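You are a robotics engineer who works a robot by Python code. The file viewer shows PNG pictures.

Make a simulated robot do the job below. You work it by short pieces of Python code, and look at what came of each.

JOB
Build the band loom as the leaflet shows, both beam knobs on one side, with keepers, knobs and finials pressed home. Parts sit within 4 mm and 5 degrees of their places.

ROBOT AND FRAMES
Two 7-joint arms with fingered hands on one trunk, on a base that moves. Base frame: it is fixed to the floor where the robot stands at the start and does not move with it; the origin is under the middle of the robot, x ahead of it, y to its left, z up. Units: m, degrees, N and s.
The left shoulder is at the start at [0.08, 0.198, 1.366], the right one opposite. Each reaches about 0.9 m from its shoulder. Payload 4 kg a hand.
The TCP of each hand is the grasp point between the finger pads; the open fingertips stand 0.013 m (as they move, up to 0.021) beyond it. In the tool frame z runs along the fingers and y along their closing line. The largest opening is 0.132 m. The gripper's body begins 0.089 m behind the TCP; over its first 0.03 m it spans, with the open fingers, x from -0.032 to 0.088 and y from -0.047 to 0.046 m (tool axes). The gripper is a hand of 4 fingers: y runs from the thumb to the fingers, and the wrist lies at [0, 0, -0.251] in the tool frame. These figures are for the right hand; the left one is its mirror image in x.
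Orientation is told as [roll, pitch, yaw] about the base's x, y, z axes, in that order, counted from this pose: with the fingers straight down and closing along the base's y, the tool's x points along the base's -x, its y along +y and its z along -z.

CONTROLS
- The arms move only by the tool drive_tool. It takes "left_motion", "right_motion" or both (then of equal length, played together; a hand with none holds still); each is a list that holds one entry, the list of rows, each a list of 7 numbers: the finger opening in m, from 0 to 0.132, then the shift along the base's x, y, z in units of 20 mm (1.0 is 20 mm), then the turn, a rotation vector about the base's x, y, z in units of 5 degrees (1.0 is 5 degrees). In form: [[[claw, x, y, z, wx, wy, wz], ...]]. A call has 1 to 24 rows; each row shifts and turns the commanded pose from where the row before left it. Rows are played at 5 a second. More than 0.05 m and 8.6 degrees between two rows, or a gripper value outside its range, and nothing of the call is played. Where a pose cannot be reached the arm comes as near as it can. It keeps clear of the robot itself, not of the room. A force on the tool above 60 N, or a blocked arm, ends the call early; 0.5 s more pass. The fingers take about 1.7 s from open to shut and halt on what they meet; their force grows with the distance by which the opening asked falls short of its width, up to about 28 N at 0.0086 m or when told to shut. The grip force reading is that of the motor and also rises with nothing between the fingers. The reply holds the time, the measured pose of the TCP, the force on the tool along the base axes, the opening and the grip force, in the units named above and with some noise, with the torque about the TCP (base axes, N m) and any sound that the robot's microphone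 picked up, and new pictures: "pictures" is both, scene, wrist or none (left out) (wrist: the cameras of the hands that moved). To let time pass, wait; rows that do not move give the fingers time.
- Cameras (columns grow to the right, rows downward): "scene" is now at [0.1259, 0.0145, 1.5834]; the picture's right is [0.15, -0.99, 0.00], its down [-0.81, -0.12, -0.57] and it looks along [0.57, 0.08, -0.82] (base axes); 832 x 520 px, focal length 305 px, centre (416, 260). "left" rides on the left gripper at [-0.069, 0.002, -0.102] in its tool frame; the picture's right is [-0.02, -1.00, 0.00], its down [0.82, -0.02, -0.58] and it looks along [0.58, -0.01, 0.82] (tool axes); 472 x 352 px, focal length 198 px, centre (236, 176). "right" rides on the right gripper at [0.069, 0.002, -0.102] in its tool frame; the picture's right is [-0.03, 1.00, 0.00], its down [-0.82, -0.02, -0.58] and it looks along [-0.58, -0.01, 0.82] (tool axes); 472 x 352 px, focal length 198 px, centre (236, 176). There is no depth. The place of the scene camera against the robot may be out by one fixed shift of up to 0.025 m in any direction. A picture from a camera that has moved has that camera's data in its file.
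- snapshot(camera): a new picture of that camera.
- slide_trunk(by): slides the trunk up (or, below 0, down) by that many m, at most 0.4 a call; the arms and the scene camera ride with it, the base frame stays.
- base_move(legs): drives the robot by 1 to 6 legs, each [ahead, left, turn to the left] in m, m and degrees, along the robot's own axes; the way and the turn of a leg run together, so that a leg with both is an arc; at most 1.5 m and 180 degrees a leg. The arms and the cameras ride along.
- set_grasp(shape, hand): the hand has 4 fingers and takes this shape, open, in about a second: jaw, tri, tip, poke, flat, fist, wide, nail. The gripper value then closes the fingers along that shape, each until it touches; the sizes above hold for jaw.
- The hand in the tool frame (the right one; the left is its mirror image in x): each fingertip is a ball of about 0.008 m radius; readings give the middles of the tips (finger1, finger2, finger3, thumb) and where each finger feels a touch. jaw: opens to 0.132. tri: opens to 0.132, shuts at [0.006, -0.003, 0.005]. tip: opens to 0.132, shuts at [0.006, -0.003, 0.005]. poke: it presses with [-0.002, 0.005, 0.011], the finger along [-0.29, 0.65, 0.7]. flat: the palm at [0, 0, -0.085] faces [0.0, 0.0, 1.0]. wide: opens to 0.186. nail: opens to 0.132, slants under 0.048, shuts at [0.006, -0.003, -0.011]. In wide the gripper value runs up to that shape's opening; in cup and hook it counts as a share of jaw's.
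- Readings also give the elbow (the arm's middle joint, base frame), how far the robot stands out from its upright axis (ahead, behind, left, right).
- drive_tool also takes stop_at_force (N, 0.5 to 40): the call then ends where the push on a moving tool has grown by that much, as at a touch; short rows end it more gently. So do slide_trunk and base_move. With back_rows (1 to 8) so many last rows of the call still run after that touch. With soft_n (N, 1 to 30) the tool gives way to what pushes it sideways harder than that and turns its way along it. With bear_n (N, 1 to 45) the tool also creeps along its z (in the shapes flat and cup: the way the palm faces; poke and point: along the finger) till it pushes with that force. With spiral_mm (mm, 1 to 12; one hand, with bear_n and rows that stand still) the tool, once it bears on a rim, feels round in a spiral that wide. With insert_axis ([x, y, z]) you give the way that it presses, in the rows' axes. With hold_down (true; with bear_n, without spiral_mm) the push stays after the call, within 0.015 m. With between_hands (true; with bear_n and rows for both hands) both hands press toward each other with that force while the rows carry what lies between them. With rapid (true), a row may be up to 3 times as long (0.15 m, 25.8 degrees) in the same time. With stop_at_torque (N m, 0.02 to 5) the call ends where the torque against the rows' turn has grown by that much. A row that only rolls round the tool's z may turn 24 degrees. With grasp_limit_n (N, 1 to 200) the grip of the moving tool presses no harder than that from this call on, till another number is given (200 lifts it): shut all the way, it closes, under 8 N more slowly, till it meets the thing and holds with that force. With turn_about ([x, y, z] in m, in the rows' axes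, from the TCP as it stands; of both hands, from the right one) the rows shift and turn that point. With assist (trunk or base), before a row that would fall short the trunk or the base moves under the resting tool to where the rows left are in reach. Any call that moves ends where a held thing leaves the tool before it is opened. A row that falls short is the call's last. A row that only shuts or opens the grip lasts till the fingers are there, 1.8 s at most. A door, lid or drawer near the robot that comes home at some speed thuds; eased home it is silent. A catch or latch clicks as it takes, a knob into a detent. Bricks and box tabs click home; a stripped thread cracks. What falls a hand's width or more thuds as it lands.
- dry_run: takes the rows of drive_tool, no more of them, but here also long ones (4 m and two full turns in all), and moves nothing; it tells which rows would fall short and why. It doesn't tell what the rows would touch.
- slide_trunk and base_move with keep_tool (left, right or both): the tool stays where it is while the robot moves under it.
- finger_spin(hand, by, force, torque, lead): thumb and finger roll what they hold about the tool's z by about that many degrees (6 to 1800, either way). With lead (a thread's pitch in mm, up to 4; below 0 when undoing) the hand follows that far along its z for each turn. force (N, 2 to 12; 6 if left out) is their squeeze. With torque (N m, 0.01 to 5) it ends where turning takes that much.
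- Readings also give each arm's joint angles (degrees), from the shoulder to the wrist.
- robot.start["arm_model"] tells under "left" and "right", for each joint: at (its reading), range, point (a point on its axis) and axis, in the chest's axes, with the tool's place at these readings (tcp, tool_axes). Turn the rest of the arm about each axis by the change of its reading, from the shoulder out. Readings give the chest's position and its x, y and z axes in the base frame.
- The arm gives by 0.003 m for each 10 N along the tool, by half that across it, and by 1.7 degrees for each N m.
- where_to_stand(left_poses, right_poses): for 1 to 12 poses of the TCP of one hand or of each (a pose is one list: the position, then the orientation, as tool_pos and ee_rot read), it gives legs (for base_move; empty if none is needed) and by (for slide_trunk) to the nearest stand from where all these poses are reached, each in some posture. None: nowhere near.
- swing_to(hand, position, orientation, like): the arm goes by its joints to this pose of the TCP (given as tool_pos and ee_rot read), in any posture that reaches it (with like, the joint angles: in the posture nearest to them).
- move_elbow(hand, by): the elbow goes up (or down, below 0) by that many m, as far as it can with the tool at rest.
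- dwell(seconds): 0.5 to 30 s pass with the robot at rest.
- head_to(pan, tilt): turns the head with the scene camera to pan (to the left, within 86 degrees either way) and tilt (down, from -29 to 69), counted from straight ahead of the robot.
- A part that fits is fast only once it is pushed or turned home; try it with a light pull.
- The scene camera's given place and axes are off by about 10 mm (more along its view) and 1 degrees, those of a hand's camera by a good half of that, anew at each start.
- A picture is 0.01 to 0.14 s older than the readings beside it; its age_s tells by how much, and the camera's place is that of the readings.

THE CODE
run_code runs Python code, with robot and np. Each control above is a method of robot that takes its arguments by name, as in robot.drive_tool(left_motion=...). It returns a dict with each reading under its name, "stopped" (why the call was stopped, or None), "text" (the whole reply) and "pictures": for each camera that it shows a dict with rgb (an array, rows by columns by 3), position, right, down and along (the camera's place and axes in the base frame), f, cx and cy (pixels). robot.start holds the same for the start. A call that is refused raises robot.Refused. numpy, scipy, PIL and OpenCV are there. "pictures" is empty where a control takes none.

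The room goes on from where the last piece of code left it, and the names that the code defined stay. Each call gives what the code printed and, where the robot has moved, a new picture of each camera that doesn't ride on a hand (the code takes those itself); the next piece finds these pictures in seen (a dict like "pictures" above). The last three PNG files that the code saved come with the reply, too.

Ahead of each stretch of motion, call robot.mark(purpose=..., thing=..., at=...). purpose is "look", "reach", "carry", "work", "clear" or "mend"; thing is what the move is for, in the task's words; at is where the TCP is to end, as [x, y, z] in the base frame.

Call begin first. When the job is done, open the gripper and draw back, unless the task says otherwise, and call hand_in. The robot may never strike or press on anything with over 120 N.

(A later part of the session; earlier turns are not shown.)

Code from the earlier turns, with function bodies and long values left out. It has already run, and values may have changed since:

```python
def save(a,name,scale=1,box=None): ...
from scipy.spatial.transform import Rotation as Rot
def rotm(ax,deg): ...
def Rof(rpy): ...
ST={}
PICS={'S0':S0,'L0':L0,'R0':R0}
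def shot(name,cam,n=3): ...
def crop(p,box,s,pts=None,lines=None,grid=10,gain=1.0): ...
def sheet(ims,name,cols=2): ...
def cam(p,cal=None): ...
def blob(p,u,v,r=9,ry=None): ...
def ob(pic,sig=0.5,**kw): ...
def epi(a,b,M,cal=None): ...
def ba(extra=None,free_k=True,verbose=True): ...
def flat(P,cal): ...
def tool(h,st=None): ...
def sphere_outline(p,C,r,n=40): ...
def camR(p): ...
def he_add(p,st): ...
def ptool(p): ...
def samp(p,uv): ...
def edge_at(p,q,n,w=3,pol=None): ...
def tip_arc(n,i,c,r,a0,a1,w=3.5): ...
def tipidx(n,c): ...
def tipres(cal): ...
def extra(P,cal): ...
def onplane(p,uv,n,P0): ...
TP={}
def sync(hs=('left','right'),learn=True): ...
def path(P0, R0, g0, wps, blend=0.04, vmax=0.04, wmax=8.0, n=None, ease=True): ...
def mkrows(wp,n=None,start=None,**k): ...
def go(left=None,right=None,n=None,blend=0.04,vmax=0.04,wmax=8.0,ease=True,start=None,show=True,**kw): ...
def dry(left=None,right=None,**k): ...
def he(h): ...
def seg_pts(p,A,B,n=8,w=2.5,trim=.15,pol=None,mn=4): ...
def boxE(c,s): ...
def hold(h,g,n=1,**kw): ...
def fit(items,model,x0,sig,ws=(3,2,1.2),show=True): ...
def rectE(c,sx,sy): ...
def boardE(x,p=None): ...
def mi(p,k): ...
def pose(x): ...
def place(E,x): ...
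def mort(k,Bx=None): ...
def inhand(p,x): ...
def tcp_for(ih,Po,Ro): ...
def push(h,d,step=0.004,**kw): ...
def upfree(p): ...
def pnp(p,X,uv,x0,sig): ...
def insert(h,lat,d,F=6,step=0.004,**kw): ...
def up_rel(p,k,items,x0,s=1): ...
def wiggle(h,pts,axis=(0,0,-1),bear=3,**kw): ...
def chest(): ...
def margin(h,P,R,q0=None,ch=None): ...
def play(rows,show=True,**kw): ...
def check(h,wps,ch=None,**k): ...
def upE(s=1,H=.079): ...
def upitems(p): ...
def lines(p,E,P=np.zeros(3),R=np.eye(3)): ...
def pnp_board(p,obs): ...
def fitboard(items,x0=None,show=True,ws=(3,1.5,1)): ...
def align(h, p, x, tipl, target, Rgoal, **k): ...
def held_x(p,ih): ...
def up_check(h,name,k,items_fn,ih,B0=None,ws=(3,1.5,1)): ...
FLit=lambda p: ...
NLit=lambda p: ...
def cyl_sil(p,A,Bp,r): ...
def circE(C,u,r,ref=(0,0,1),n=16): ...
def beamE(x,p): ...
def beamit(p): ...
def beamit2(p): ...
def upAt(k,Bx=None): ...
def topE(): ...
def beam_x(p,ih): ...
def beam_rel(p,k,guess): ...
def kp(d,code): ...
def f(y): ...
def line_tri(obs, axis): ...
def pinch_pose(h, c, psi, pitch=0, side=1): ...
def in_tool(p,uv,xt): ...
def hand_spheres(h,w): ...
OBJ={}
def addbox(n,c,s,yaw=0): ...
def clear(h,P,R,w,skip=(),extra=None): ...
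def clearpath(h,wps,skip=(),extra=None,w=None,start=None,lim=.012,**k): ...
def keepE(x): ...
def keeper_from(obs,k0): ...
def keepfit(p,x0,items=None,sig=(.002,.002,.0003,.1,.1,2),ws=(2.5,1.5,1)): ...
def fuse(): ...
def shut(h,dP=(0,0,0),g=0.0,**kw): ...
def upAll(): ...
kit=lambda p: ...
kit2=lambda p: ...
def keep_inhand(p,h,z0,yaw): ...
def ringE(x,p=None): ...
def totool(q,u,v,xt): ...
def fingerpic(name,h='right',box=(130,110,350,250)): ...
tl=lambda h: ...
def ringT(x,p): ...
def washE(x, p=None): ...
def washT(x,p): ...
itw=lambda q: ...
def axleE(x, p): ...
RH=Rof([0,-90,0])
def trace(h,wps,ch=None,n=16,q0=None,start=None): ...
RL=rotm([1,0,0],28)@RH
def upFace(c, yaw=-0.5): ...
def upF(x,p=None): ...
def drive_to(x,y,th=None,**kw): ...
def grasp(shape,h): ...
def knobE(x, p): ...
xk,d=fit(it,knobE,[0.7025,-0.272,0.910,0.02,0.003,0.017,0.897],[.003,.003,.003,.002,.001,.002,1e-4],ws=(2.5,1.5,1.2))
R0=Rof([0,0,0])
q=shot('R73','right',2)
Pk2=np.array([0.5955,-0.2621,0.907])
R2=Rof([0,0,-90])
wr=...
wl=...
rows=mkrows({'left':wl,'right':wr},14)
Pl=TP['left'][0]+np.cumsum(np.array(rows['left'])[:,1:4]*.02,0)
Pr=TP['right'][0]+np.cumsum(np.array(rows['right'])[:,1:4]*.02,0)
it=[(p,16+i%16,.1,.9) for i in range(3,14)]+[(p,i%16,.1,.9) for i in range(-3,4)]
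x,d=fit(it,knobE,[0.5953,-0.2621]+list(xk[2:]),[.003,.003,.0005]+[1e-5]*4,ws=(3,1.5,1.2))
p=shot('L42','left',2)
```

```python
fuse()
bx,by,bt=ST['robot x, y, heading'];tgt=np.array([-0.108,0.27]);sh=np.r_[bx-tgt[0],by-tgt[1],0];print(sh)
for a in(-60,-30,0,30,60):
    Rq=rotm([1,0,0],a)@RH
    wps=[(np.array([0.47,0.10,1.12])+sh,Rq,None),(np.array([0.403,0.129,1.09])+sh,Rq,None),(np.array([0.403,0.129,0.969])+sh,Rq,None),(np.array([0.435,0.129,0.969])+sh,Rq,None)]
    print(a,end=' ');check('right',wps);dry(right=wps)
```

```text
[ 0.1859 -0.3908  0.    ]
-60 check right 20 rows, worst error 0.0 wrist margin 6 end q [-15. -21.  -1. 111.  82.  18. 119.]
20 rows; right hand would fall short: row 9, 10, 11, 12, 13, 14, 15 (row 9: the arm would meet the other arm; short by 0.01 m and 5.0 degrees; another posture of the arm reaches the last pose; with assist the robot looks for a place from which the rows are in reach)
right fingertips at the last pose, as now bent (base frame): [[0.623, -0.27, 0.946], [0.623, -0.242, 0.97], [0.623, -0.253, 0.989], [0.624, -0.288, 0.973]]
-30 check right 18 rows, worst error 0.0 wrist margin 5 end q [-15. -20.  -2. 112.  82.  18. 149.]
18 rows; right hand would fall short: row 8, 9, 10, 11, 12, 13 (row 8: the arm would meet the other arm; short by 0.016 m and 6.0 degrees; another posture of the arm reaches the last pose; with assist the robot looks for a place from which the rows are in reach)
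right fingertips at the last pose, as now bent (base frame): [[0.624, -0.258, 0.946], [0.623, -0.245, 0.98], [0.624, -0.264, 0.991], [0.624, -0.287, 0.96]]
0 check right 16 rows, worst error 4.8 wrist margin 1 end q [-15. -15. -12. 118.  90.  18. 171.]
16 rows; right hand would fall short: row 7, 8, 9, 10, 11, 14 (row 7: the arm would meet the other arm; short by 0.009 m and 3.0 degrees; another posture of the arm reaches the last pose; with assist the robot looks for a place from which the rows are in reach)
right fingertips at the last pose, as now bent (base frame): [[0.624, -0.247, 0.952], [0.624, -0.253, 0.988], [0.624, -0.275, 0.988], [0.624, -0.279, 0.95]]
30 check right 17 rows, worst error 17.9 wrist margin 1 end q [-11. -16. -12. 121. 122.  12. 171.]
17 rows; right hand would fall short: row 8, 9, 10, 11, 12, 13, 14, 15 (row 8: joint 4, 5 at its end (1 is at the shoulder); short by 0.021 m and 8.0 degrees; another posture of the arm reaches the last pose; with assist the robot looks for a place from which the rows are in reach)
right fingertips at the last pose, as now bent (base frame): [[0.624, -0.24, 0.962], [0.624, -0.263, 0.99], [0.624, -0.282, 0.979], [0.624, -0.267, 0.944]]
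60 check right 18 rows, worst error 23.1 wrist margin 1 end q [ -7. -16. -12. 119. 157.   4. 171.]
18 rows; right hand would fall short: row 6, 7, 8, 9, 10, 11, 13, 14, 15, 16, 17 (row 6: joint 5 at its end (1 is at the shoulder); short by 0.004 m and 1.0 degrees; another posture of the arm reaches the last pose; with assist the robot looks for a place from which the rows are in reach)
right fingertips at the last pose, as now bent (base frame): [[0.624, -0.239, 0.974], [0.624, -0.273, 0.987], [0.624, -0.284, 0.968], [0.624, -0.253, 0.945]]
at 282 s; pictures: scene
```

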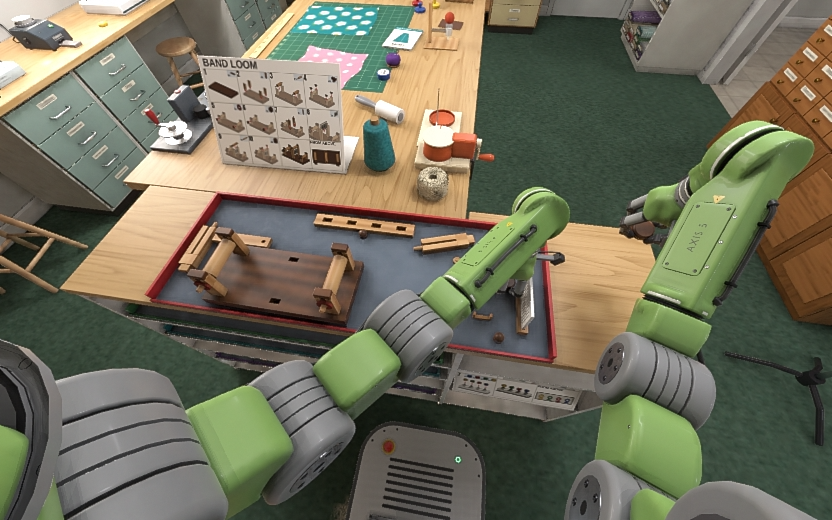

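```python
RR=rotm([1,0,0],-45)@RH
wl=[(np.array([0.595,-0.258,0.97]),Rof([0,0,-90]),None),(np.array([0.60,-0.17,1.04]),Rof([0,-10,-65]),None),(np.array([0.60,-0.04,1.075]),rotm([1,0,0],14)@Rof([0,-45,-15]),None),(np.array([0.403,0.4085,1.08])+sh,RL,None)]
wr=[(np.array([0.67,-0.49,1.07]),Rof([0,-45,-12]),None),(np.array([0.63,-0.38,1.085]),rotm([1,0,0],-20)@Rof([0,-72,0]),None),(np.array([0.403,0.129,1.085])+sh,RR,None)]
rows=mkrows({'left':wl,'right':wr},22)
Pl=TP['left'][0]+np.cumsum(np.array(rows['left'])[:,1:4]*.02,0);Pr=TP['right'][0]+np.cumsum(np.array(rows['right'])[:,1:4]*.02,0)
print(np.c_[Pl,Pr,np.linalg.norm((Pl-Pr)[:,:2],axis=1),np.linalg.norm(np.array(rows['left'])[:,4:],axis=1)*5].round(3))
r=robot.dry_run(left_motion=[[list(map(float,x)) for x in rows['left']]],right_motion=[[list(map(float,x)) for x in rows['right']]]);print(r['text'])
OBJ.pop('knob2',None);clearpath('left',wl,w=0.02);check('left',wl);check('right',wr)
```

```text
[[ 0.595 -0.261  0.925  0.673 -0.5    1.062  0.252  0.063]
 [ 0.595 -0.255  0.958  0.673 -0.498  1.064  0.255  0.115]
 [ 0.596 -0.241  0.982  0.672 -0.496  1.065  0.267  4.752]
 [ 0.597 -0.22   1.     0.671 -0.494  1.067  0.284  6.924]
 [ 0.598 -0.197  1.018  0.67  -0.489  1.068  0.301  6.924]
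 [ 0.599 -0.173  1.034  0.667 -0.483  1.07   0.317  6.924]
 [ 0.6   -0.156  1.042  0.664 -0.474  1.072  0.324  6.752]
 [ 0.6   -0.141  1.048  0.66  -0.464  1.073  0.328  6.924]
 [ 0.6   -0.125  1.052  0.656 -0.451  1.075  0.331  6.924]
 [ 0.6   -0.109  1.056  0.651 -0.438  1.077  0.333  6.924]
 [ 0.6   -0.093  1.061  0.646 -0.425  1.079  0.335  6.924]
 [ 0.6   -0.077  1.065  0.641 -0.411  1.081  0.337  6.924]
 [ 0.6   -0.062  1.069  0.637 -0.398  1.082  0.338  6.924]
 [ 0.599 -0.047  1.072  0.632 -0.385  1.083  0.339  6.924]
 [ 0.598 -0.036  1.074  0.626 -0.369  1.084  0.334  6.113]
 [ 0.597 -0.027  1.076  0.62  -0.352  1.085  0.326  6.924]
 [ 0.596 -0.018  1.077  0.614 -0.334  1.085  0.317  6.924]
 [ 0.594 -0.009  1.078  0.608 -0.317  1.085  0.308  6.924]
 [ 0.592 -0.001  1.078  0.602 -0.3    1.085  0.299  6.924]
 [ 0.591  0.008  1.079  0.596 -0.283  1.085  0.29   6.924]
 [ 0.589  0.015  1.08   0.591 -0.268  1.085  0.283  5.886]
 [ 0.589  0.018  1.08   0.589 -0.262  1.085  0.279  2.423]]
every row is in reach
left fingertips at the last pose, as now bent (base frame): [[0.594, 0.028, 1.105], [0.591, 0.037, 1.069], [0.592, 0.018, 1.059], [0.594, -0.005, 1.089]]
right fingertips at the last pose, as now bent (base frame): [[0.592, -0.264, 1.062], [0.592, -0.243, 1.091], [0.592, -0.258, 1.107], [0.592, -0.288, 1.083]]
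clearance left {'heddle': 7.1, 'hstand': 3.6, 'cradle': 6.9}
check left 20 rows, worst error 0.0 wrist margin 23 end q [-18. -42.  28. 118. -47. -26. 121.]
check right 13 rows, worst error 1.2 wrist margin 1 end q [-18. -18. -16. 143. 128.  30.  78.]
at 282 s; pictures: scene
```

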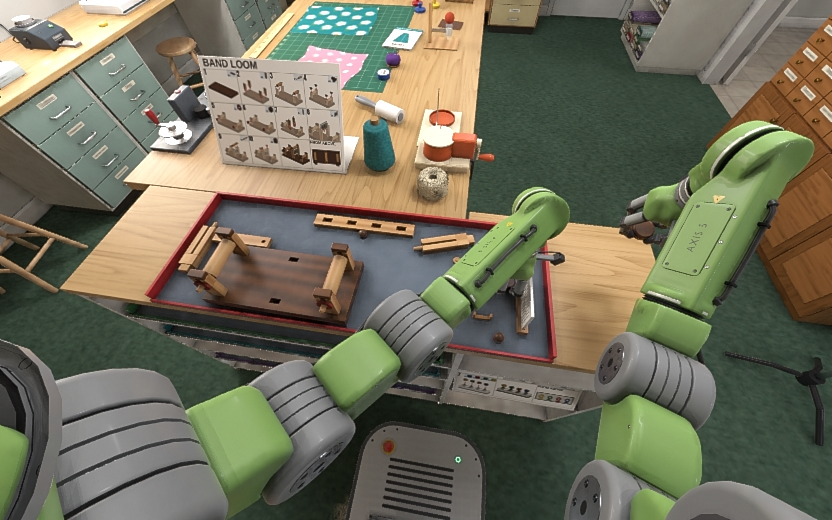

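```python
wr=[(np.array([0.66,-0.44,1.07]),Rof([0,-35,-8]),None),(np.array([0.62,-0.33,1.085]),rotm([1,0,0],-20)@Rof([0,-62,0]),None),(np.array([0.403,0.129,1.085])+sh,RR,None)]
check('right',wr)
rows=mkrows({'left':wl,'right':wr},21)
r=robot.dry_run(left_motion=[[list(map(float,x)) for x in rows['left']]],right_motion=[[list(map(float,x)) for x in rows['right']]]);print(r['text'][:200])
if 'every row' in r['text']:
    robot.mark(purpose="carry",thing="knobs",at=[0.403,0.4085,1.08])
    r=play(rows)
    if not r['short'] and tl('left') and tl('right'):
        r=drive_to(-0.106,0.27,0.0);print(ST.get('left_touch'),ST.get('right_touch'))
p=shot('L43','left',3);q=shot('R74','right',3)
save(p['rgb'],'a.png',2);save(q['rgb'],'b.png',2)
```

```text
check right 13 rows, worst error 0.0 wrist margin 20 end q [-18. -39.  23. 122. 123.  28.  85.]
every row is in reach
left fingertips at the last pose, as now bent (base frame): [[0.594, 0.028, 1.105], [0.591, 0.037, 1.069], [0.592, 0.018, 1.059], [0.594, -0.005, 1.089]]
right fingertips at the 
t 287.0 stopped: None base [0.0779, -0.1208, 0.3] chest [0.0794, -0.1201, 1.332]
  left [0.5895, 0.0174, 1.0798] [89.8, -62.0, -89.6] F [0.3, -0.2, -0.7] T [-0.01, -0.04, -0.03] w 0.0184 g 16.1 q [-19.1, -43.4, 31.4, 116.6, -46.9, -27.8, 120.6]
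  right [0.5885, -0.2628, 1.0856] [-90.0, -44.8, 90.1] F [0.4, 0.1, -0.9] T [0.01, 0.01, -0.02] w 0.0227 g 21.9 q [-16.8, -40.3, 25.3, 121.8, 127.2, 27.3, 81.2]
   exact left [0.5907 0.0168 1.0824] [ 90.14 -61.97 -89.87]
   exact right [ 0.5889 -0.2609  1.0861] [-89.97 -44.78  90.18]
   > left_touch: [[-0.0154, 0.0175, 0.0032], [0.0149, 0.0054, 0.0012], [0.014, -0.0019, 0.0006], [-0.0172, -0.0112, 0.0031]]
   > right_touch: [[0.0151, 0.0134, 0.0019], [-0.0147, 0.0088, 0.0032], [-0.0149, -0.0098, 0.0021], [0.0159, -0.0148, 0.0037]]
   > stops so far: 2
t 290.2 stopped: None base [-0.1014, 0.2705, -0.4] chest [-0.1016, 0.2706, 1.332]
  left [0.4106, 0.4027, 1.0798] [89.9, -62.0, -90.4] F [-0.9, 0.0, -0.6] T [-0.02, 0.0, -0.01] w 0.0186 g 15.1 q [-19.0, -43.4, 31.5, 116.6, -46.8, -27.8, 120.5]
  right [0.4054, 0.1214, 1.0869] [-89.8, -44.8, 89.5] F [0.4, -1.1, 0.2] T [0.0, 0.03, 0.03] w 0.0227 g 21.9 q [-16.8, -40.3, 25.3, 121.8, 127.2, 27.3, 81.3]
[[-0.0158, 0.0179, 0.0047], [0.0149, 0.0049, 0.0023], [0.0148, -0.0019, 0.0006], [-0.017, -0.0121, 0.0029]] [[0.0154, 0.0125, 0.0017], [-0.0149, 0.0092, 0.0038], [-0.015, -0.0101, 0.0018], [0.0155, -0.0146, 0.0031]]
at 290 s; pictures: scene, a.png, b.png
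```

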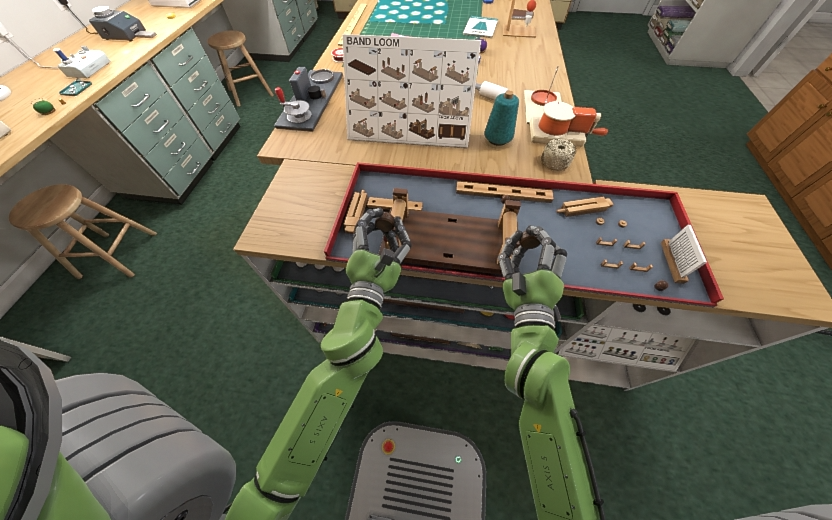

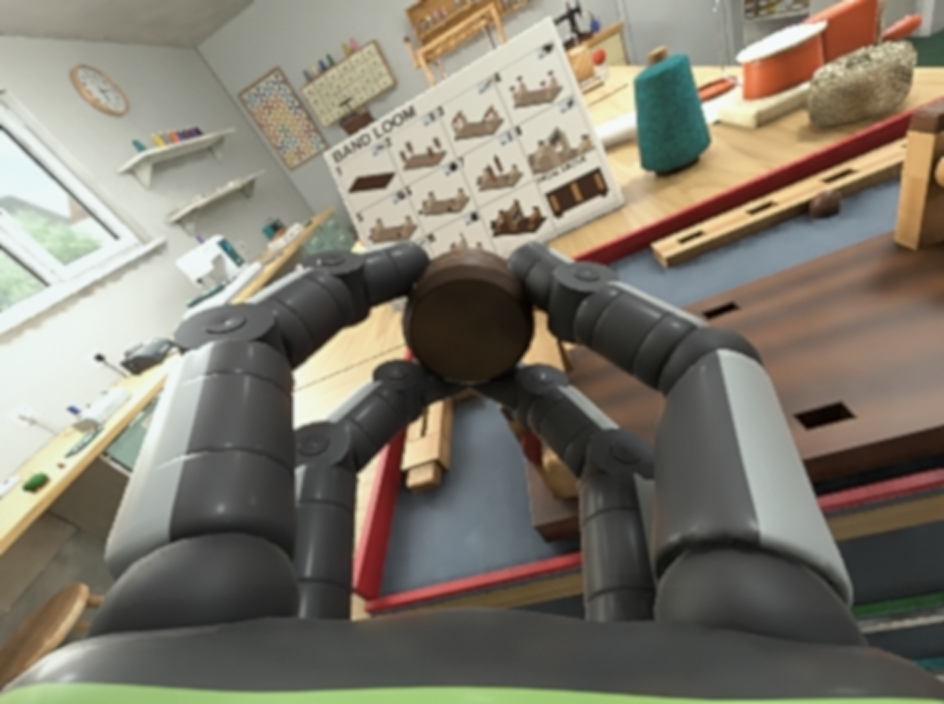

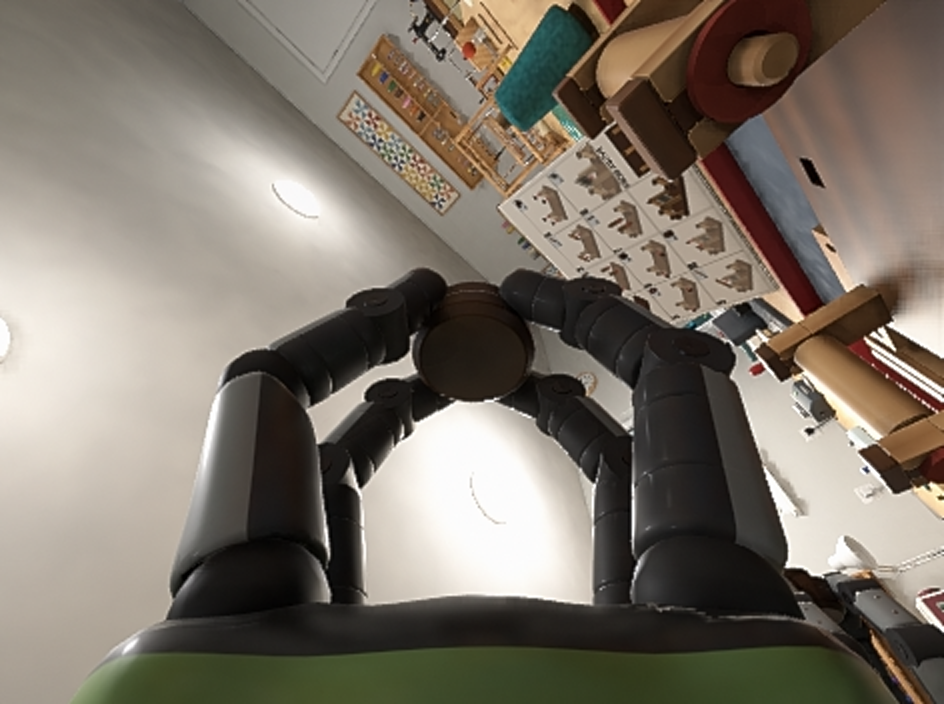

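```python
KD=dict(r=0.0198,rt=0.017,bev=0.0026,band=0.016,H=0.024)
def knobT(x,p):
    # x: top-face centre in tool frame, tilts about tool x,y
    P,R=ptool(p);Rw=R@Rot.from_rotvec(np.radians([x[3],x[4],0])).as_matrix();C=P+R@np.array(x[:3]);n=Rw[:,2];ref=cam(p)[0]-C
    return circE(C,n,KD['rt'],ref=ref)+circE(C+n*KD['bev'],n,KD['r'],ref=ref)+circE(C+n*KD['band'],n,KD['r'],ref=ref)+circE(C+n*0.0115,n,KD['r'],ref=ref)
def fitknob(p,x0,sig=(.003,.003,.001,3,3)):
    it=[(p,i%16,.1,.9) for i in(-2,-1,0,1,2)]+[(p,16+i%16,.1,.9) for i in(3,4,5,6,7,8,9,10,11,12,13)]+[(p,32+i%16,.1,.9) for i in(-1,0,1)]
    return fit(it,knobT,x0,sig,ws=(3,2,1.2))[0]
ims=[];KX={}
for k,x0 in(('R73',[0.001,-0.0005,-0.0055,0,0]),('R74',[0.0015,-0.0005,-0.0055,0,0]),('L42',[-0.003,0.003,-0.0055,0,0]),('L43',[-0.0055,0.003,-0.0055,0,0])):
    p=PICS[k];x=fitknob(p,x0) if k!='L42' else np.array(x0);KX[k]=x
    ims.append(crop(p,(190,115,285,210),7.5,gain=2.2,lines=lines(p,knobT(x,p))))
sheet(ims,'a.png')
sheet([crop(PICS[k],(190,115,285,210),7.5,gain=2.5,grid=0) for k in('R74','L43')],'b.png')
```

```text
fit [ 0.0016 -0.0006 -0.0081 -0.4785 -2.8831] 
 sd [0.0002 0.0001 0.0003 0.368  0.3868] 
 res [(14, 0.12), (15, -0.12), (0, 0.23), (1, -0.17), (2, -0.06), (19, -0.04), (20, 0.61), (21, -0.09), (22, -0.1), (23, -0.02), (24, -0.17), (25, -0.16), (26, -0.18), (27, 0.2), (28, 0.15), (29, -0.06), (47, -0.06), (32, -0.53), (33, -0.15)]
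fit [  0.0029  -0.001   -0.0072   2.0368 -13.1321] 
 sd [0.0002 0.0001 0.0004 0.5317 0.6337] 
 res [(15, -0.12), (0, -0.25), (1, 0.16), (2, -0.64), (19, 0.74), (20, -0.46), (21, -0.74), (22, -0.02), (23, -0.06), (24, 0.44), (25, 0.67), (26, -0.18), (27, -0.4), (28, -0.27), (29, 0.41), (47, -0.09), (32, 0.4), (33, -0.27)]
fit [-0.0041  0.0023 -0.0074 -0.2478  1.9322] 
 sd [0.0001 0.0001 0.0002 0.351  0.3175] 
 res [(14, -0.65), (15, -0.01), (0, 0.14), (1, -0.03), (2, -0.17), (19, 0.06), (20, 0.04), (21, -0.38), (22, 0.01), (23, 0.08), (24, 0.03), (25, 0.15), (26, 0.43), (27, -0.35), (28, -0.08), (29, 0.17), (47, 0.04), (32, -0.31), (33, 0.2)]
at 290 s; pictures: a.png, b.png
```

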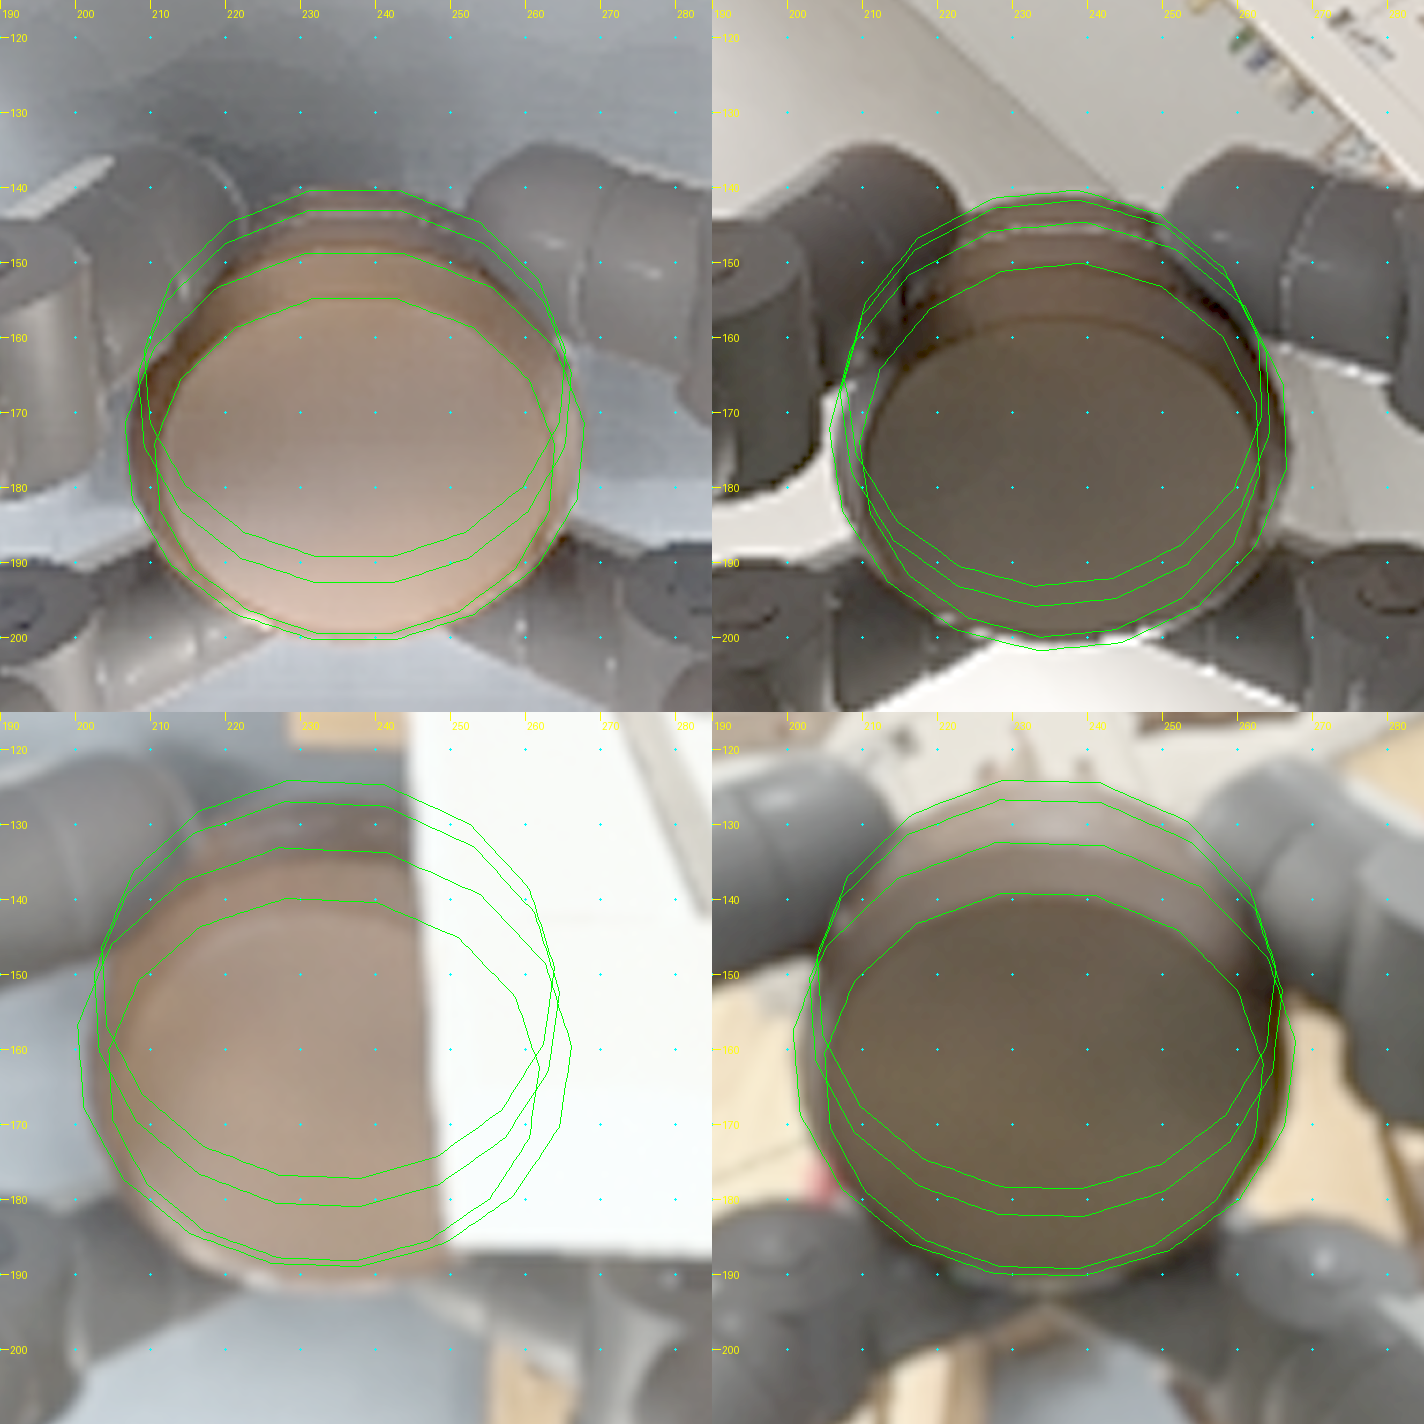

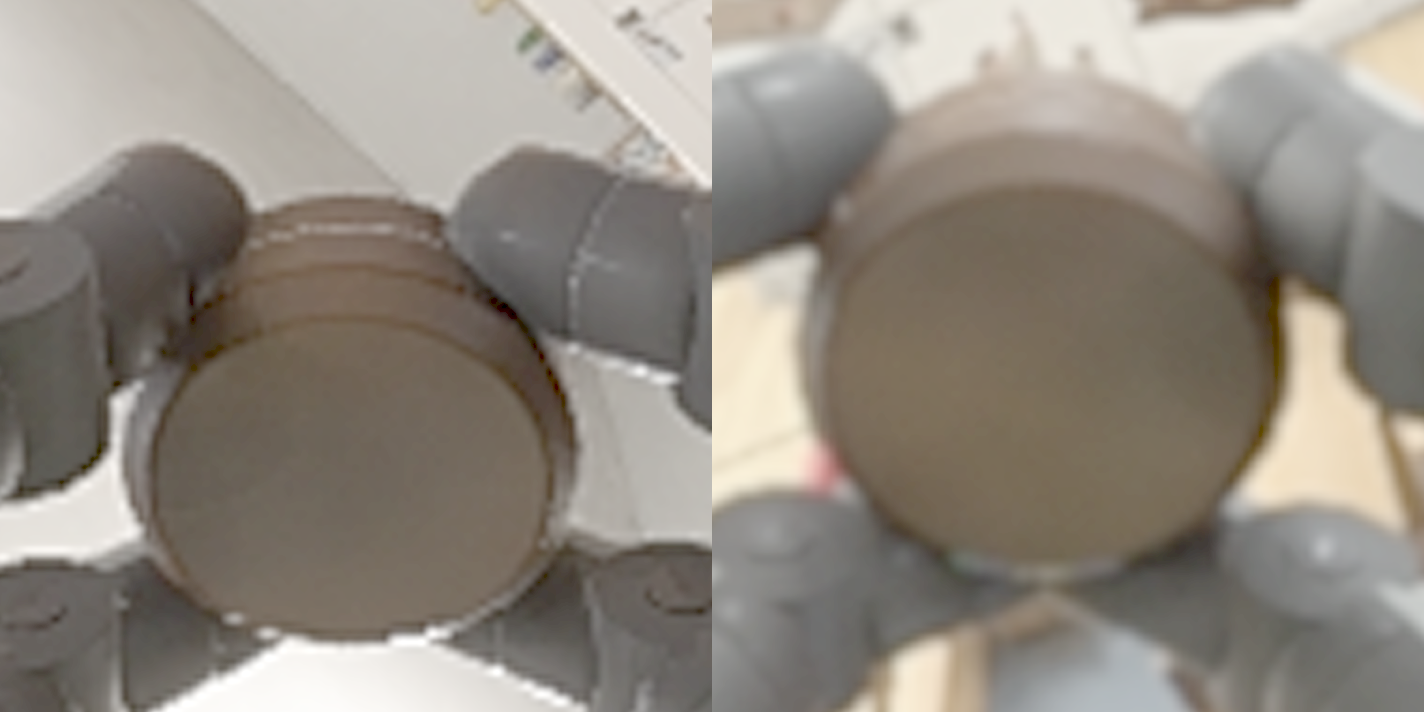

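```python
def colprof(p,u0,u1,v0,v1):
    a=p['rgb'][v0:v1,u0:u1].astype(float).mean((1,2));return ' '.join(f'{v0+i}:{x:.0f}' for i,x in enumerate(a))
def rowprof(p,v0,v1,u0,u1):
    a=p['rgb'][v0:v1,u0:u1].astype(float).mean((0,2));return ' '.join(f'{u0+i}:{x:.0f}' for i,x in enumerate(a))
ims=[]
for k,x0 in(('R72',[-0.0012,-0.0003,-0.0045,0,0]),('R73',[0.001,-0.0005,-0.007,0,-1]),('R74',[0.0003,-0.0005,-0.007,0,2])):
    p=PICS[k]
    it=[(p,i%16,.1,.9) for i in(-3,-2,-1,0,1,2,3)]+[(p,16+i%16,.1,.9) for i in(-1,0,1,4,5,6,7,8,9,10,11,12)]+[(p,32+i%16,.1,.9) for i in(-1,0,1)]
    x=fit(it,knobT,x0,(.002,.002,.002,3,3),ws=(1.5,1.2,1.0))[0];KX[k]=x
    ims.append(crop(p,(195,130,280,210),8,gain=2.2,lines=lines(p,knobT(x,p))))
p=PICS['L43']
x=fit([(p,i%16,.1,.9) for i in(-3,-2,-1,0,1,2,3)]+[(p,16+i%16,.1,.9) for i in(-1,0,1,4,5,7,8,9,11,12)]+[(p,32+i%16,.1,.9) for i in(-1,0,1)],knobT,KX['L43'],(.002,.002,.002,3,3),ws=(1.5,1.2,1.0))[0];KX['L43']=x
ims.append(crop(p,(195,115,280,195),8,gain=2.2,lines=lines(p,knobT(x,p))))
sheet(ims,'a.png')
q=PICS['R74']
def axleF(x,p):
    u=np.array([1,0,0.]);T=np.array(x[:3]);ref=cam(p)[0]-T
    return circE(T,u,0.0046,ref=ref)+cyl_sil(p,T+u*0.003,T+u*0.014,0.006)+circE(T+u*x[3]+[0,0,-0.0006],u,0.0168,ref=ref)
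xa=[0.432,0.1292,0.969,0.017]
crop(q,(330,0,420,70),12,gain=2,lines=lines(q,axleF(xa,q))).save('b.png')
```

```text
fit [-0.001  -0.0003 -0.004  -0.2324  1.2873] 
 sd [0.0002 0.0001 0.0004 0.3768 0.4307] 
 res [(13, 0.26), (14, 0.26), (15, 0.38), (0, 0.13), (1, 0.13), (2, 0.38), (3, 0.51), (31, -0.36), (16, -0.24), (17, -0.43), (20, 0.11), (21, -0.04), (22, 0.19), (23, -0.5), (24, -0.49), (25, -0.1), (26, 0.23), (27, 0.13), (28, -0.1), (32, -0.51), (33, -0.08)]
fit [ 0.0018 -0.0005 -0.0083  0.3048 -3.2555] 
 sd [0.0002 0.0001 0.0004 0.3859 0.4561] 
 res [(13, 0.4), (14, 0.06), (15, -0.15), (0, 0.4), (1, 0.17), (2, 0.29), (3, 0.18), (31, -0.39), (16, -0.52), (17, -0.39), (20, 0.5), (21, -0.07), (22, -0.01), (23, -0.01), (24, 0.19), (25, -0.41), (26, -0.1), (27, 0.11), (28, 0.11), (32, -0.04), (33, -0.49)]
fit [ 0.0013 -0.0012 -0.0092 -0.3556 -0.6412] 
 sd [0.0002 0.0001 0.0003 0.4449 0.3668] 
 res [(13, -0.35), (14, 0.79), (15, -0.18), (0, 0.19), (1, -0.02), (2, 0.08), (3, 0.59), (31, 0.27), (16, -0.41), (17, 0.37), (20, 0.1), (21, 0.0), (23, 0.1), (24, -0.16), (25, 0.16), (26, -0.26), (27, 0.35), (28, 0.26), (47, 0.1), (32, -0.05), (33, -0.42)]
fit [-0.0042  0.0025 -0.0076  0.2607  2.4772] 
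 sd [0.0001 0.0001 0.0003 0.3866 0.3256] 
 res [(13, -0.35), (14, -0.35), (15, 0.21), (0, 0.27), (1, -0.12), (2, 0.0), (3, 0.19), (31, -0.23), (16, -0.24), (17, -0.49), (20, 0.01), (21, -0.22), (23, 0.01), (24, 0.08), (25, 0.33), (27, -0.38), (28, 0.17), (47, -0.02), (32, 0.16), (33, -0.03)]
at 290 s; pictures: a.png, b.png
```

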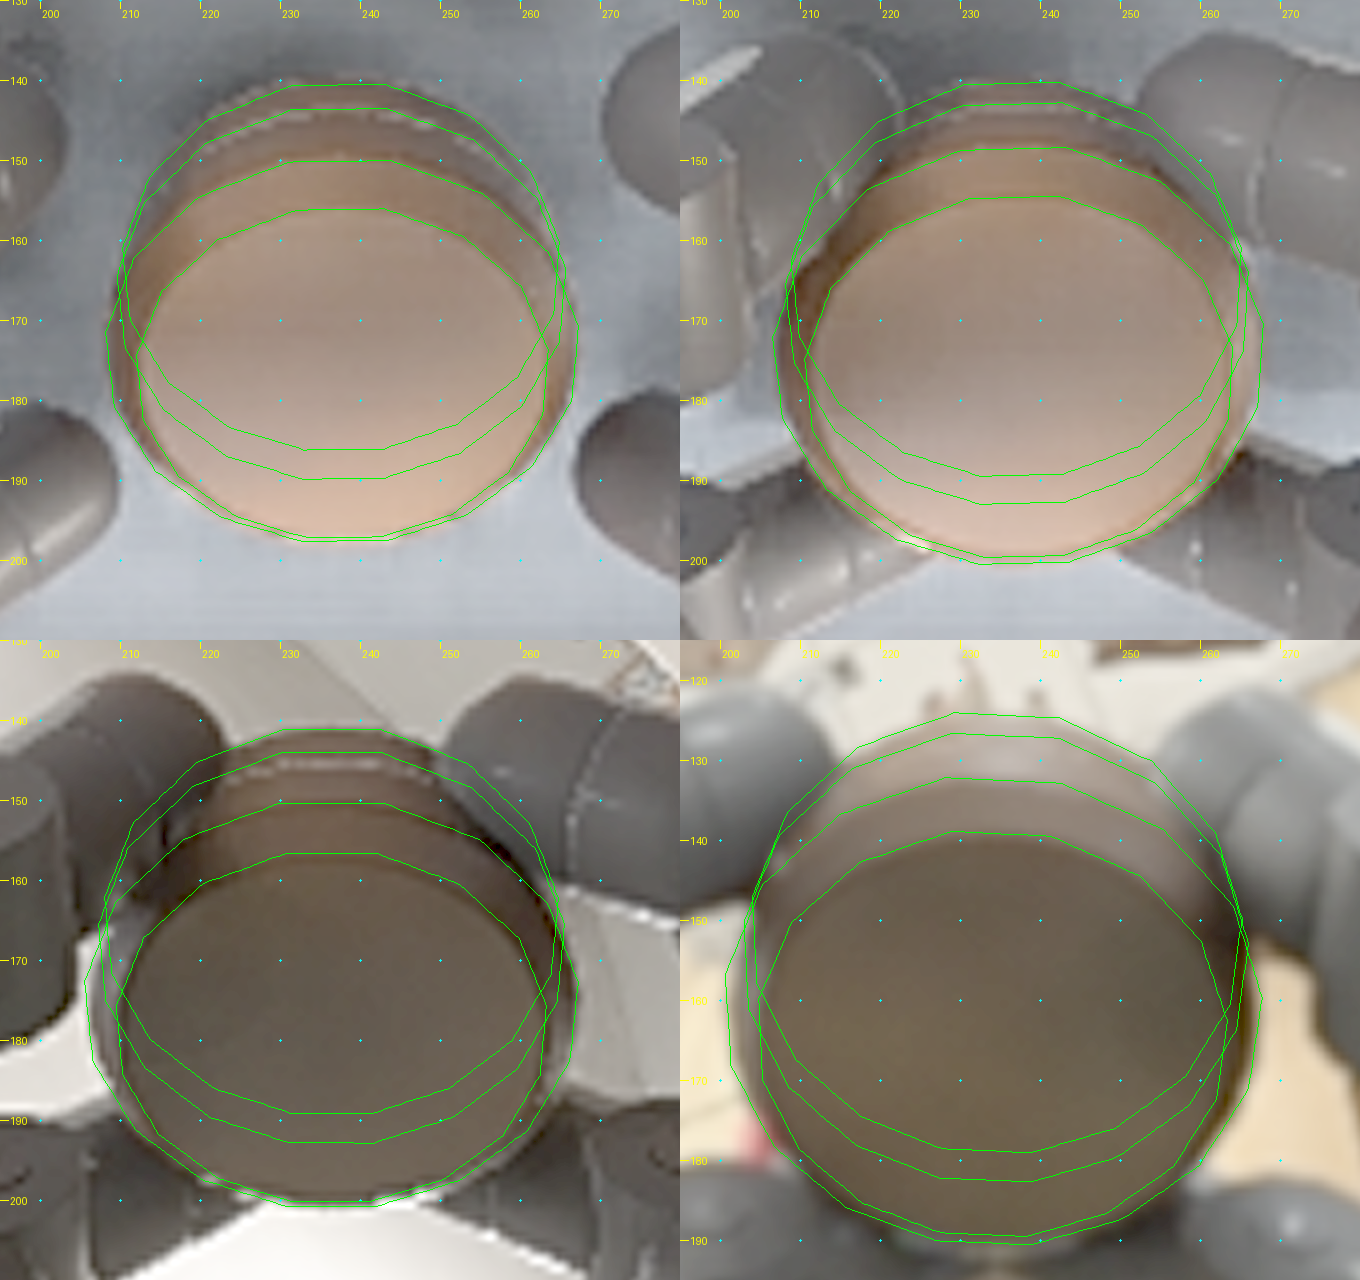

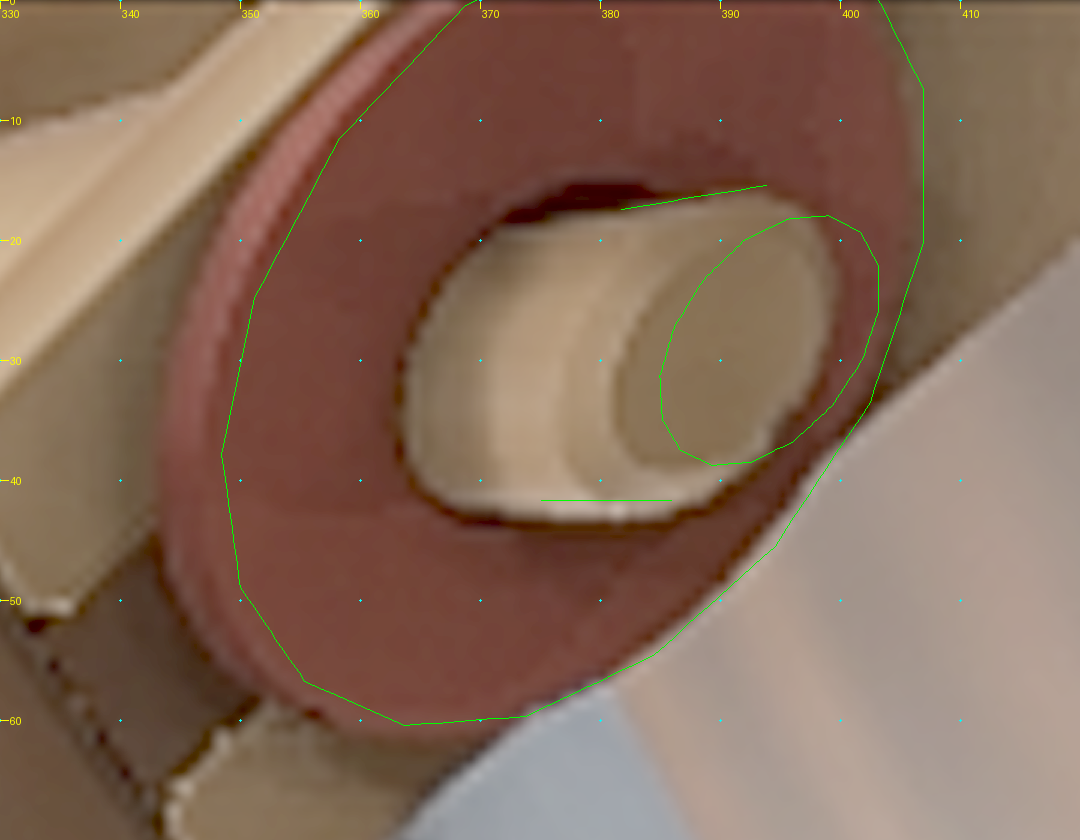

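```python
fuse()
def knobgoal(h,xk_,Rnom,hub):
    # TCP pose that puts the knob's axis along +x (turned -0.5 deg like the loom) and the hub's centre on hub
    Rk=Rot.from_rotvec(np.radians([xk_[3],xk_[4],0])).as_matrix();R=rotm([0,0,1],-0.5)@Rnom@Rk.T
    return np.array(hub)-R@(np.array(xk_[:3])+Rk[:,2]*KD['H']),R
xkR=np.array([0.0013,-0.0012,-0.009,0,-1.8]);xkL=np.array([-0.0042,0.0025,-0.0076,0.3,3.0])
PR_,RR_=knobgoal('right',xkR,RR,[0.421,0.129,0.9695]);PL_,RL_=knobgoal('left',xkL,RL,[0.423,0.4082,0.9695]);print(PR_,PL_)
wl=[(np.r_[PL_[:2],1.03],RL_,None),(PL_,RL_,None)];wr=[(np.r_[PR_[:2],1.03],RR_,None),(PR_,RR_,None)]
dry(left=wl+[(PL_+[0.03,0,0],RL_,None)],right=wr+[(PR_+[0.03,0,0],RR_,None)]);check('left',wl);check('right',wr)
clearpath('left',wl,w=0.02);clearpath('right',wr,w=0.02)
robot.mark(purpose="carry",thing="knobs",at=[float(v) for v in PR_])
r=go(left=wl,right=wr,n=7)
p=shot('L44','left',3);q=shot('R75','right',3)
def washerF(x,p):
    C=np.array(x[:3]);ref=cam(p)[0]-C;return circE(C,[1,0,0],0.0168,ref=ref)
sheet([crop(p,(170,70,310,210),5.5,gain=1.8,lines=lines(p,washerF([0.452,0.4082,0.9688],p))+lines(p,upFace((0.457,0.4082)))),crop(q,(170,70,310,210),5.5,gain=2,lines=lines(q,washerF([0.449,0.129,0.9688],q))+lines(q,upFace((0.4545,0.129))))],'a.png')
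```

```text
[0.4061 0.1307 0.9694] [0.4068 0.408  0.965 ]
5 rows; left hand would fall short: row 4 (row 4: joint 7 at its end (1 is at the shoulder); short by 0.021 m and 0.0 degrees; another posture of the arm reaches the last pose; with assist the robot looks for a place from which the rows are in reach)
left fingertips at the last pose, as now bent (base frame): [[0.439, 0.417, 0.99], [0.439, 0.421, 0.951], [0.439, 0.413, 0.947], [0.439, 0.384, 0.974]]
right fingertips at the last pose, as now bent (base frame): [[0.438, 0.129, 0.944], [0.44, 0.151, 0.973], [0.44, 0.135, 0.99], [0.438, 0.106, 0.966]]
check left 5 rows, worst error 6.3 wrist margin 1 end q [ -17.  -20.  -12.  119. -100.  -19.  171.]
check right 5 rows, worst error 0.0 wrist margin 43 end q [-21. -28.   4. 113.  85.  26. 127.]
clearance left {'axleL': 11.7}
clearance right {'axleR': 11.4}
t 291.9 stopped: None base [-0.1014, 0.2704, -0.4] chest [-0.102, 0.27, 1.332]
  left [0.4055, 0.4065, 0.9798] [95.0, -61.9, -96.1] F [0.1, 0.2, -1.0] T [-0.02, -0.01, -0.04] w 0.0182 g 15.2 q [-16.5, -25.8, -2.8, 116.8, -100.5, -18.5, 171.7]
  right [0.4063, 0.1311, 0.9748] [-88.0, -45.0, 87.0] F [-0.2, -0.7, -0.1] T [0.02, 0.03, 0.0] w 0.0227 g 21.9 q [-21.1, -27.9, 3.7, 114.4, 87.8, 25.6, 124.5]
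   exact left [0.4075 0.4055 0.9811] [ 94.99 -61.91 -95.99]
   exact right [0.4074 0.1322 0.9746] [-88.06 -45.01  87.09]
   > left_touch: [[-0.0153, 0.018, 0.0037], [0.0144, 0.0064, 0.002], [0.0135, -0.0025, 0.0019], [-0.0161, -0.0124, 0.0032]]
   > left hand out of reach, approached as far as the arm can: row 6 (row 6: joint 7 at its end (1 is at the shoulder); short by 0.009 m and 0.0 degrees)
   > right_touch: [[0.0143, 0.0129, 0.0021], [-0.0149, 0.0096, 0.0032], [-0.0151, -0.0095, 0.002], [0.0166, -0.0138, 0.0018]]
   > stops so far: 2
at 292 s; pictures: scene, a.png
```

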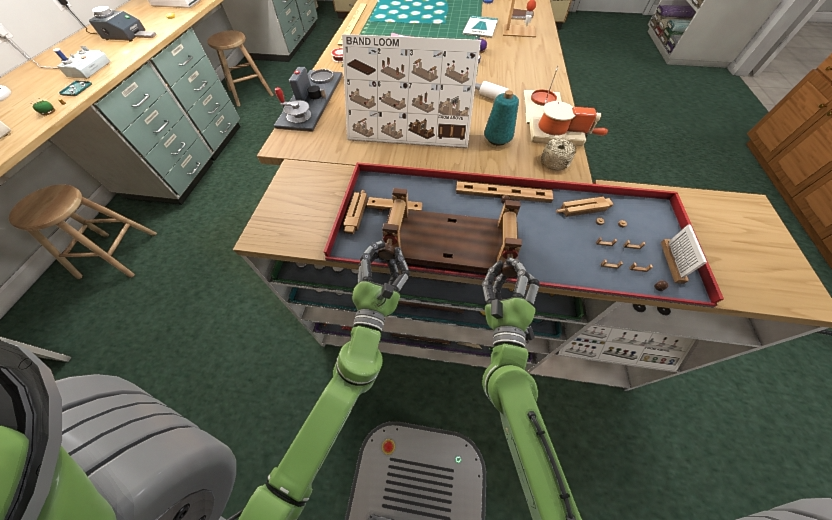

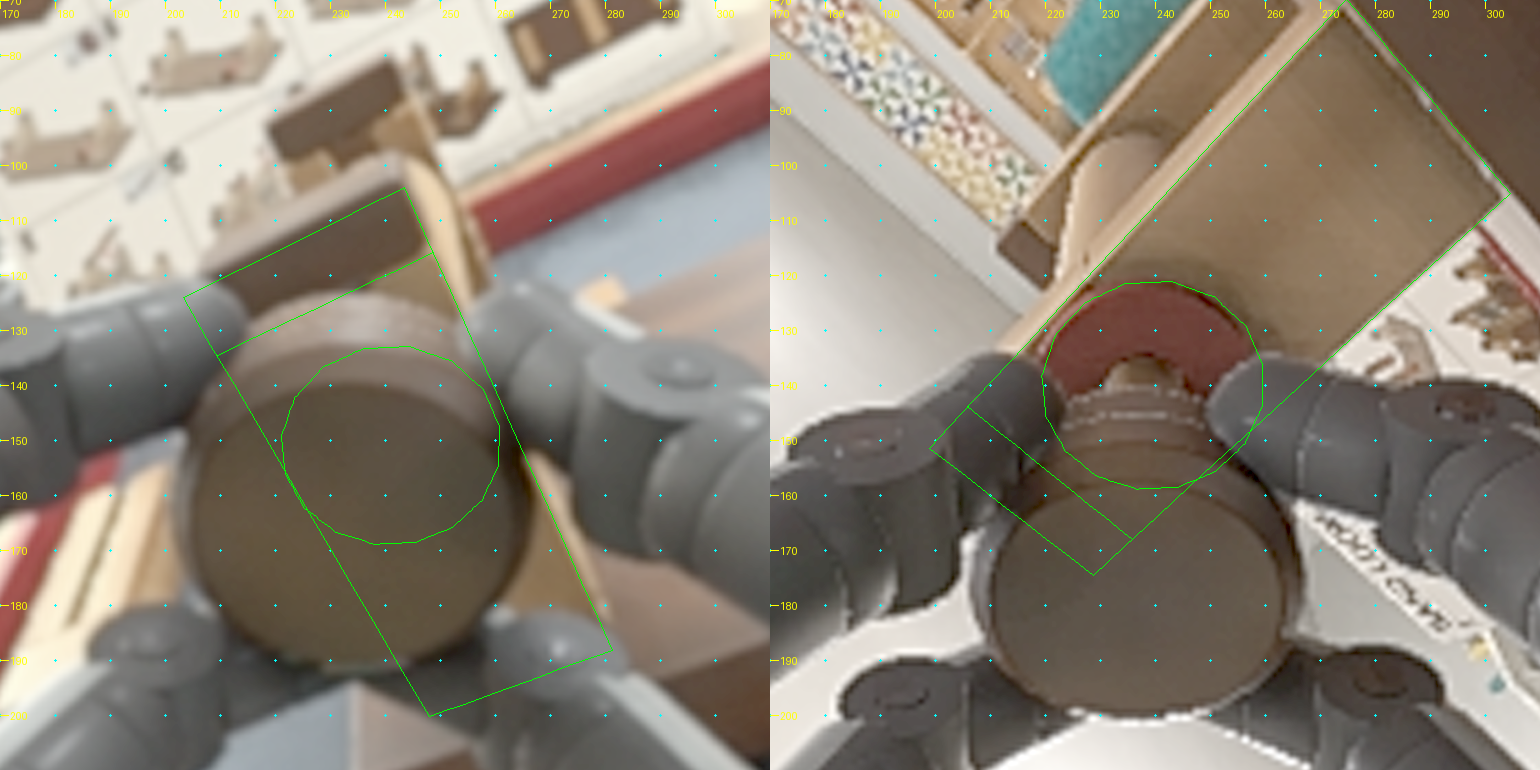

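```python
q=PICS['R75']
def upW(x,p):
    # face x, y, dz, gap of the washer's near face
    return upF(x[:3],p)[:5]+washerF([x[0]-x[3],x[1],0.9688+x[2]],p)+cyl_sil(p,np.array([x[0]-0.014,x[1],0.9695+x[2]]),np.array([x[0]-x[3],x[1],0.9695+x[2]]),0.006)
it=[(q,0,.05,.45),(q,1,.03,.35),(q,4,.1,.9)]+[(q,5+i%16,.1,.9) for i in(-3,-2,-1,0,1,2,3)]
xu,d=fit(it,upW,[0.4545,0.129,0,0.0058],[.003,.003,.003,.001],ws=(2,1.5,1.2))
x=fit([(q,i%16,.1,.9) for i in(-3,-2,-1,0,1,2,3)]+[(q,16+i%16,.1,.9) for i in(-1,0,1,4,5,6,7,8,9,10,11,12)]+[(q,32+i%16,.1,.9) for i in(-1,0,1)],knobT,KX['R74'],(.002,.002,.002,3,3),ws=(1.5,1.2,1.0))[0]
P,R=ptool(q);Rk=Rot.from_rotvec(np.radians([xkR[3],xkR[4],0])).as_matrix();print('hub',P+R@(xkR[:3]+Rk[:,2]*.024),'axis',R@Rk[:,2],'axle',xu[1],0.9695+xu[2])
crop(q,(200,60,320,180),9,gain=2,lines=lines(q,upW(xu,q))).save('a.png')
RL2=rotm([1,0,0],52)@RH
PL2,RL2_=knobgoal('left',xkL,RL2,[0.423,0.4082,0.9695]);print(PL2)
wl=[(PL2,RL2_,None),(PL2+[0.03,0,0],RL2_,None)];dry(left=wl);check('left',wl);clearpath('left',wl,w=0.025)
```

```text
fit [ 0.4542  0.129  -0.0001  0.0054] 
 sd [0.0007 0.0002 0.0001 0.0007] 
 res [(0, -0.19), (1, 0.15), (4, -0.05), (18, -0.55), (19, -0.19), (20, 0.48), (5, -0.74), (6, -0.23), (7, 0.33), (8, -0.07)]
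fit [ 0.0014 -0.0014 -0.0095 -1.0372  0.237 ] 
 sd [0.0003 0.0001 0.0004 0.4934 0.4288] 
 res [(13, 0.22), (14, 0.72), (15, -0.13), (0, -0.15), (1, -0.17), (2, 0.55), (3, 0.5), (31, -0.04), (16, -0.39), (17, 0.57), (20, -0.78), (23, 0.13), (24, -0.2), (25, 0.25), (26, -0.29), (27, 0.1), (28, 0.3), (47, -0.34), (32, -0.04), (33, -0.05)]
hub [0.4224 0.1306 0.9747] axis [ 1.     -0.0047 -0.0016] axle 0.12904851440885118 0.9694493270360609
[0.4068 0.4098 0.9652]
5 rows; every row is in reach
left fingertips at the last pose, as now bent (base frame): [[0.439, 0.41, 0.992], [0.439, 0.429, 0.958], [0.439, 0.424, 0.951], [0.439, 0.387, 0.964]]
check left 5 rows, worst error 0.0 wrist margin 3 end q [ -12.  -20.   -3.  110. -113.  -12.  157.]
clearance left {'board': 10.6, 'upNL': 4.5, 'axleL': 9.1, 'kpNL': 6.6, 'washL': 4.2}
at 292 s; pictures: scene, a.png
```

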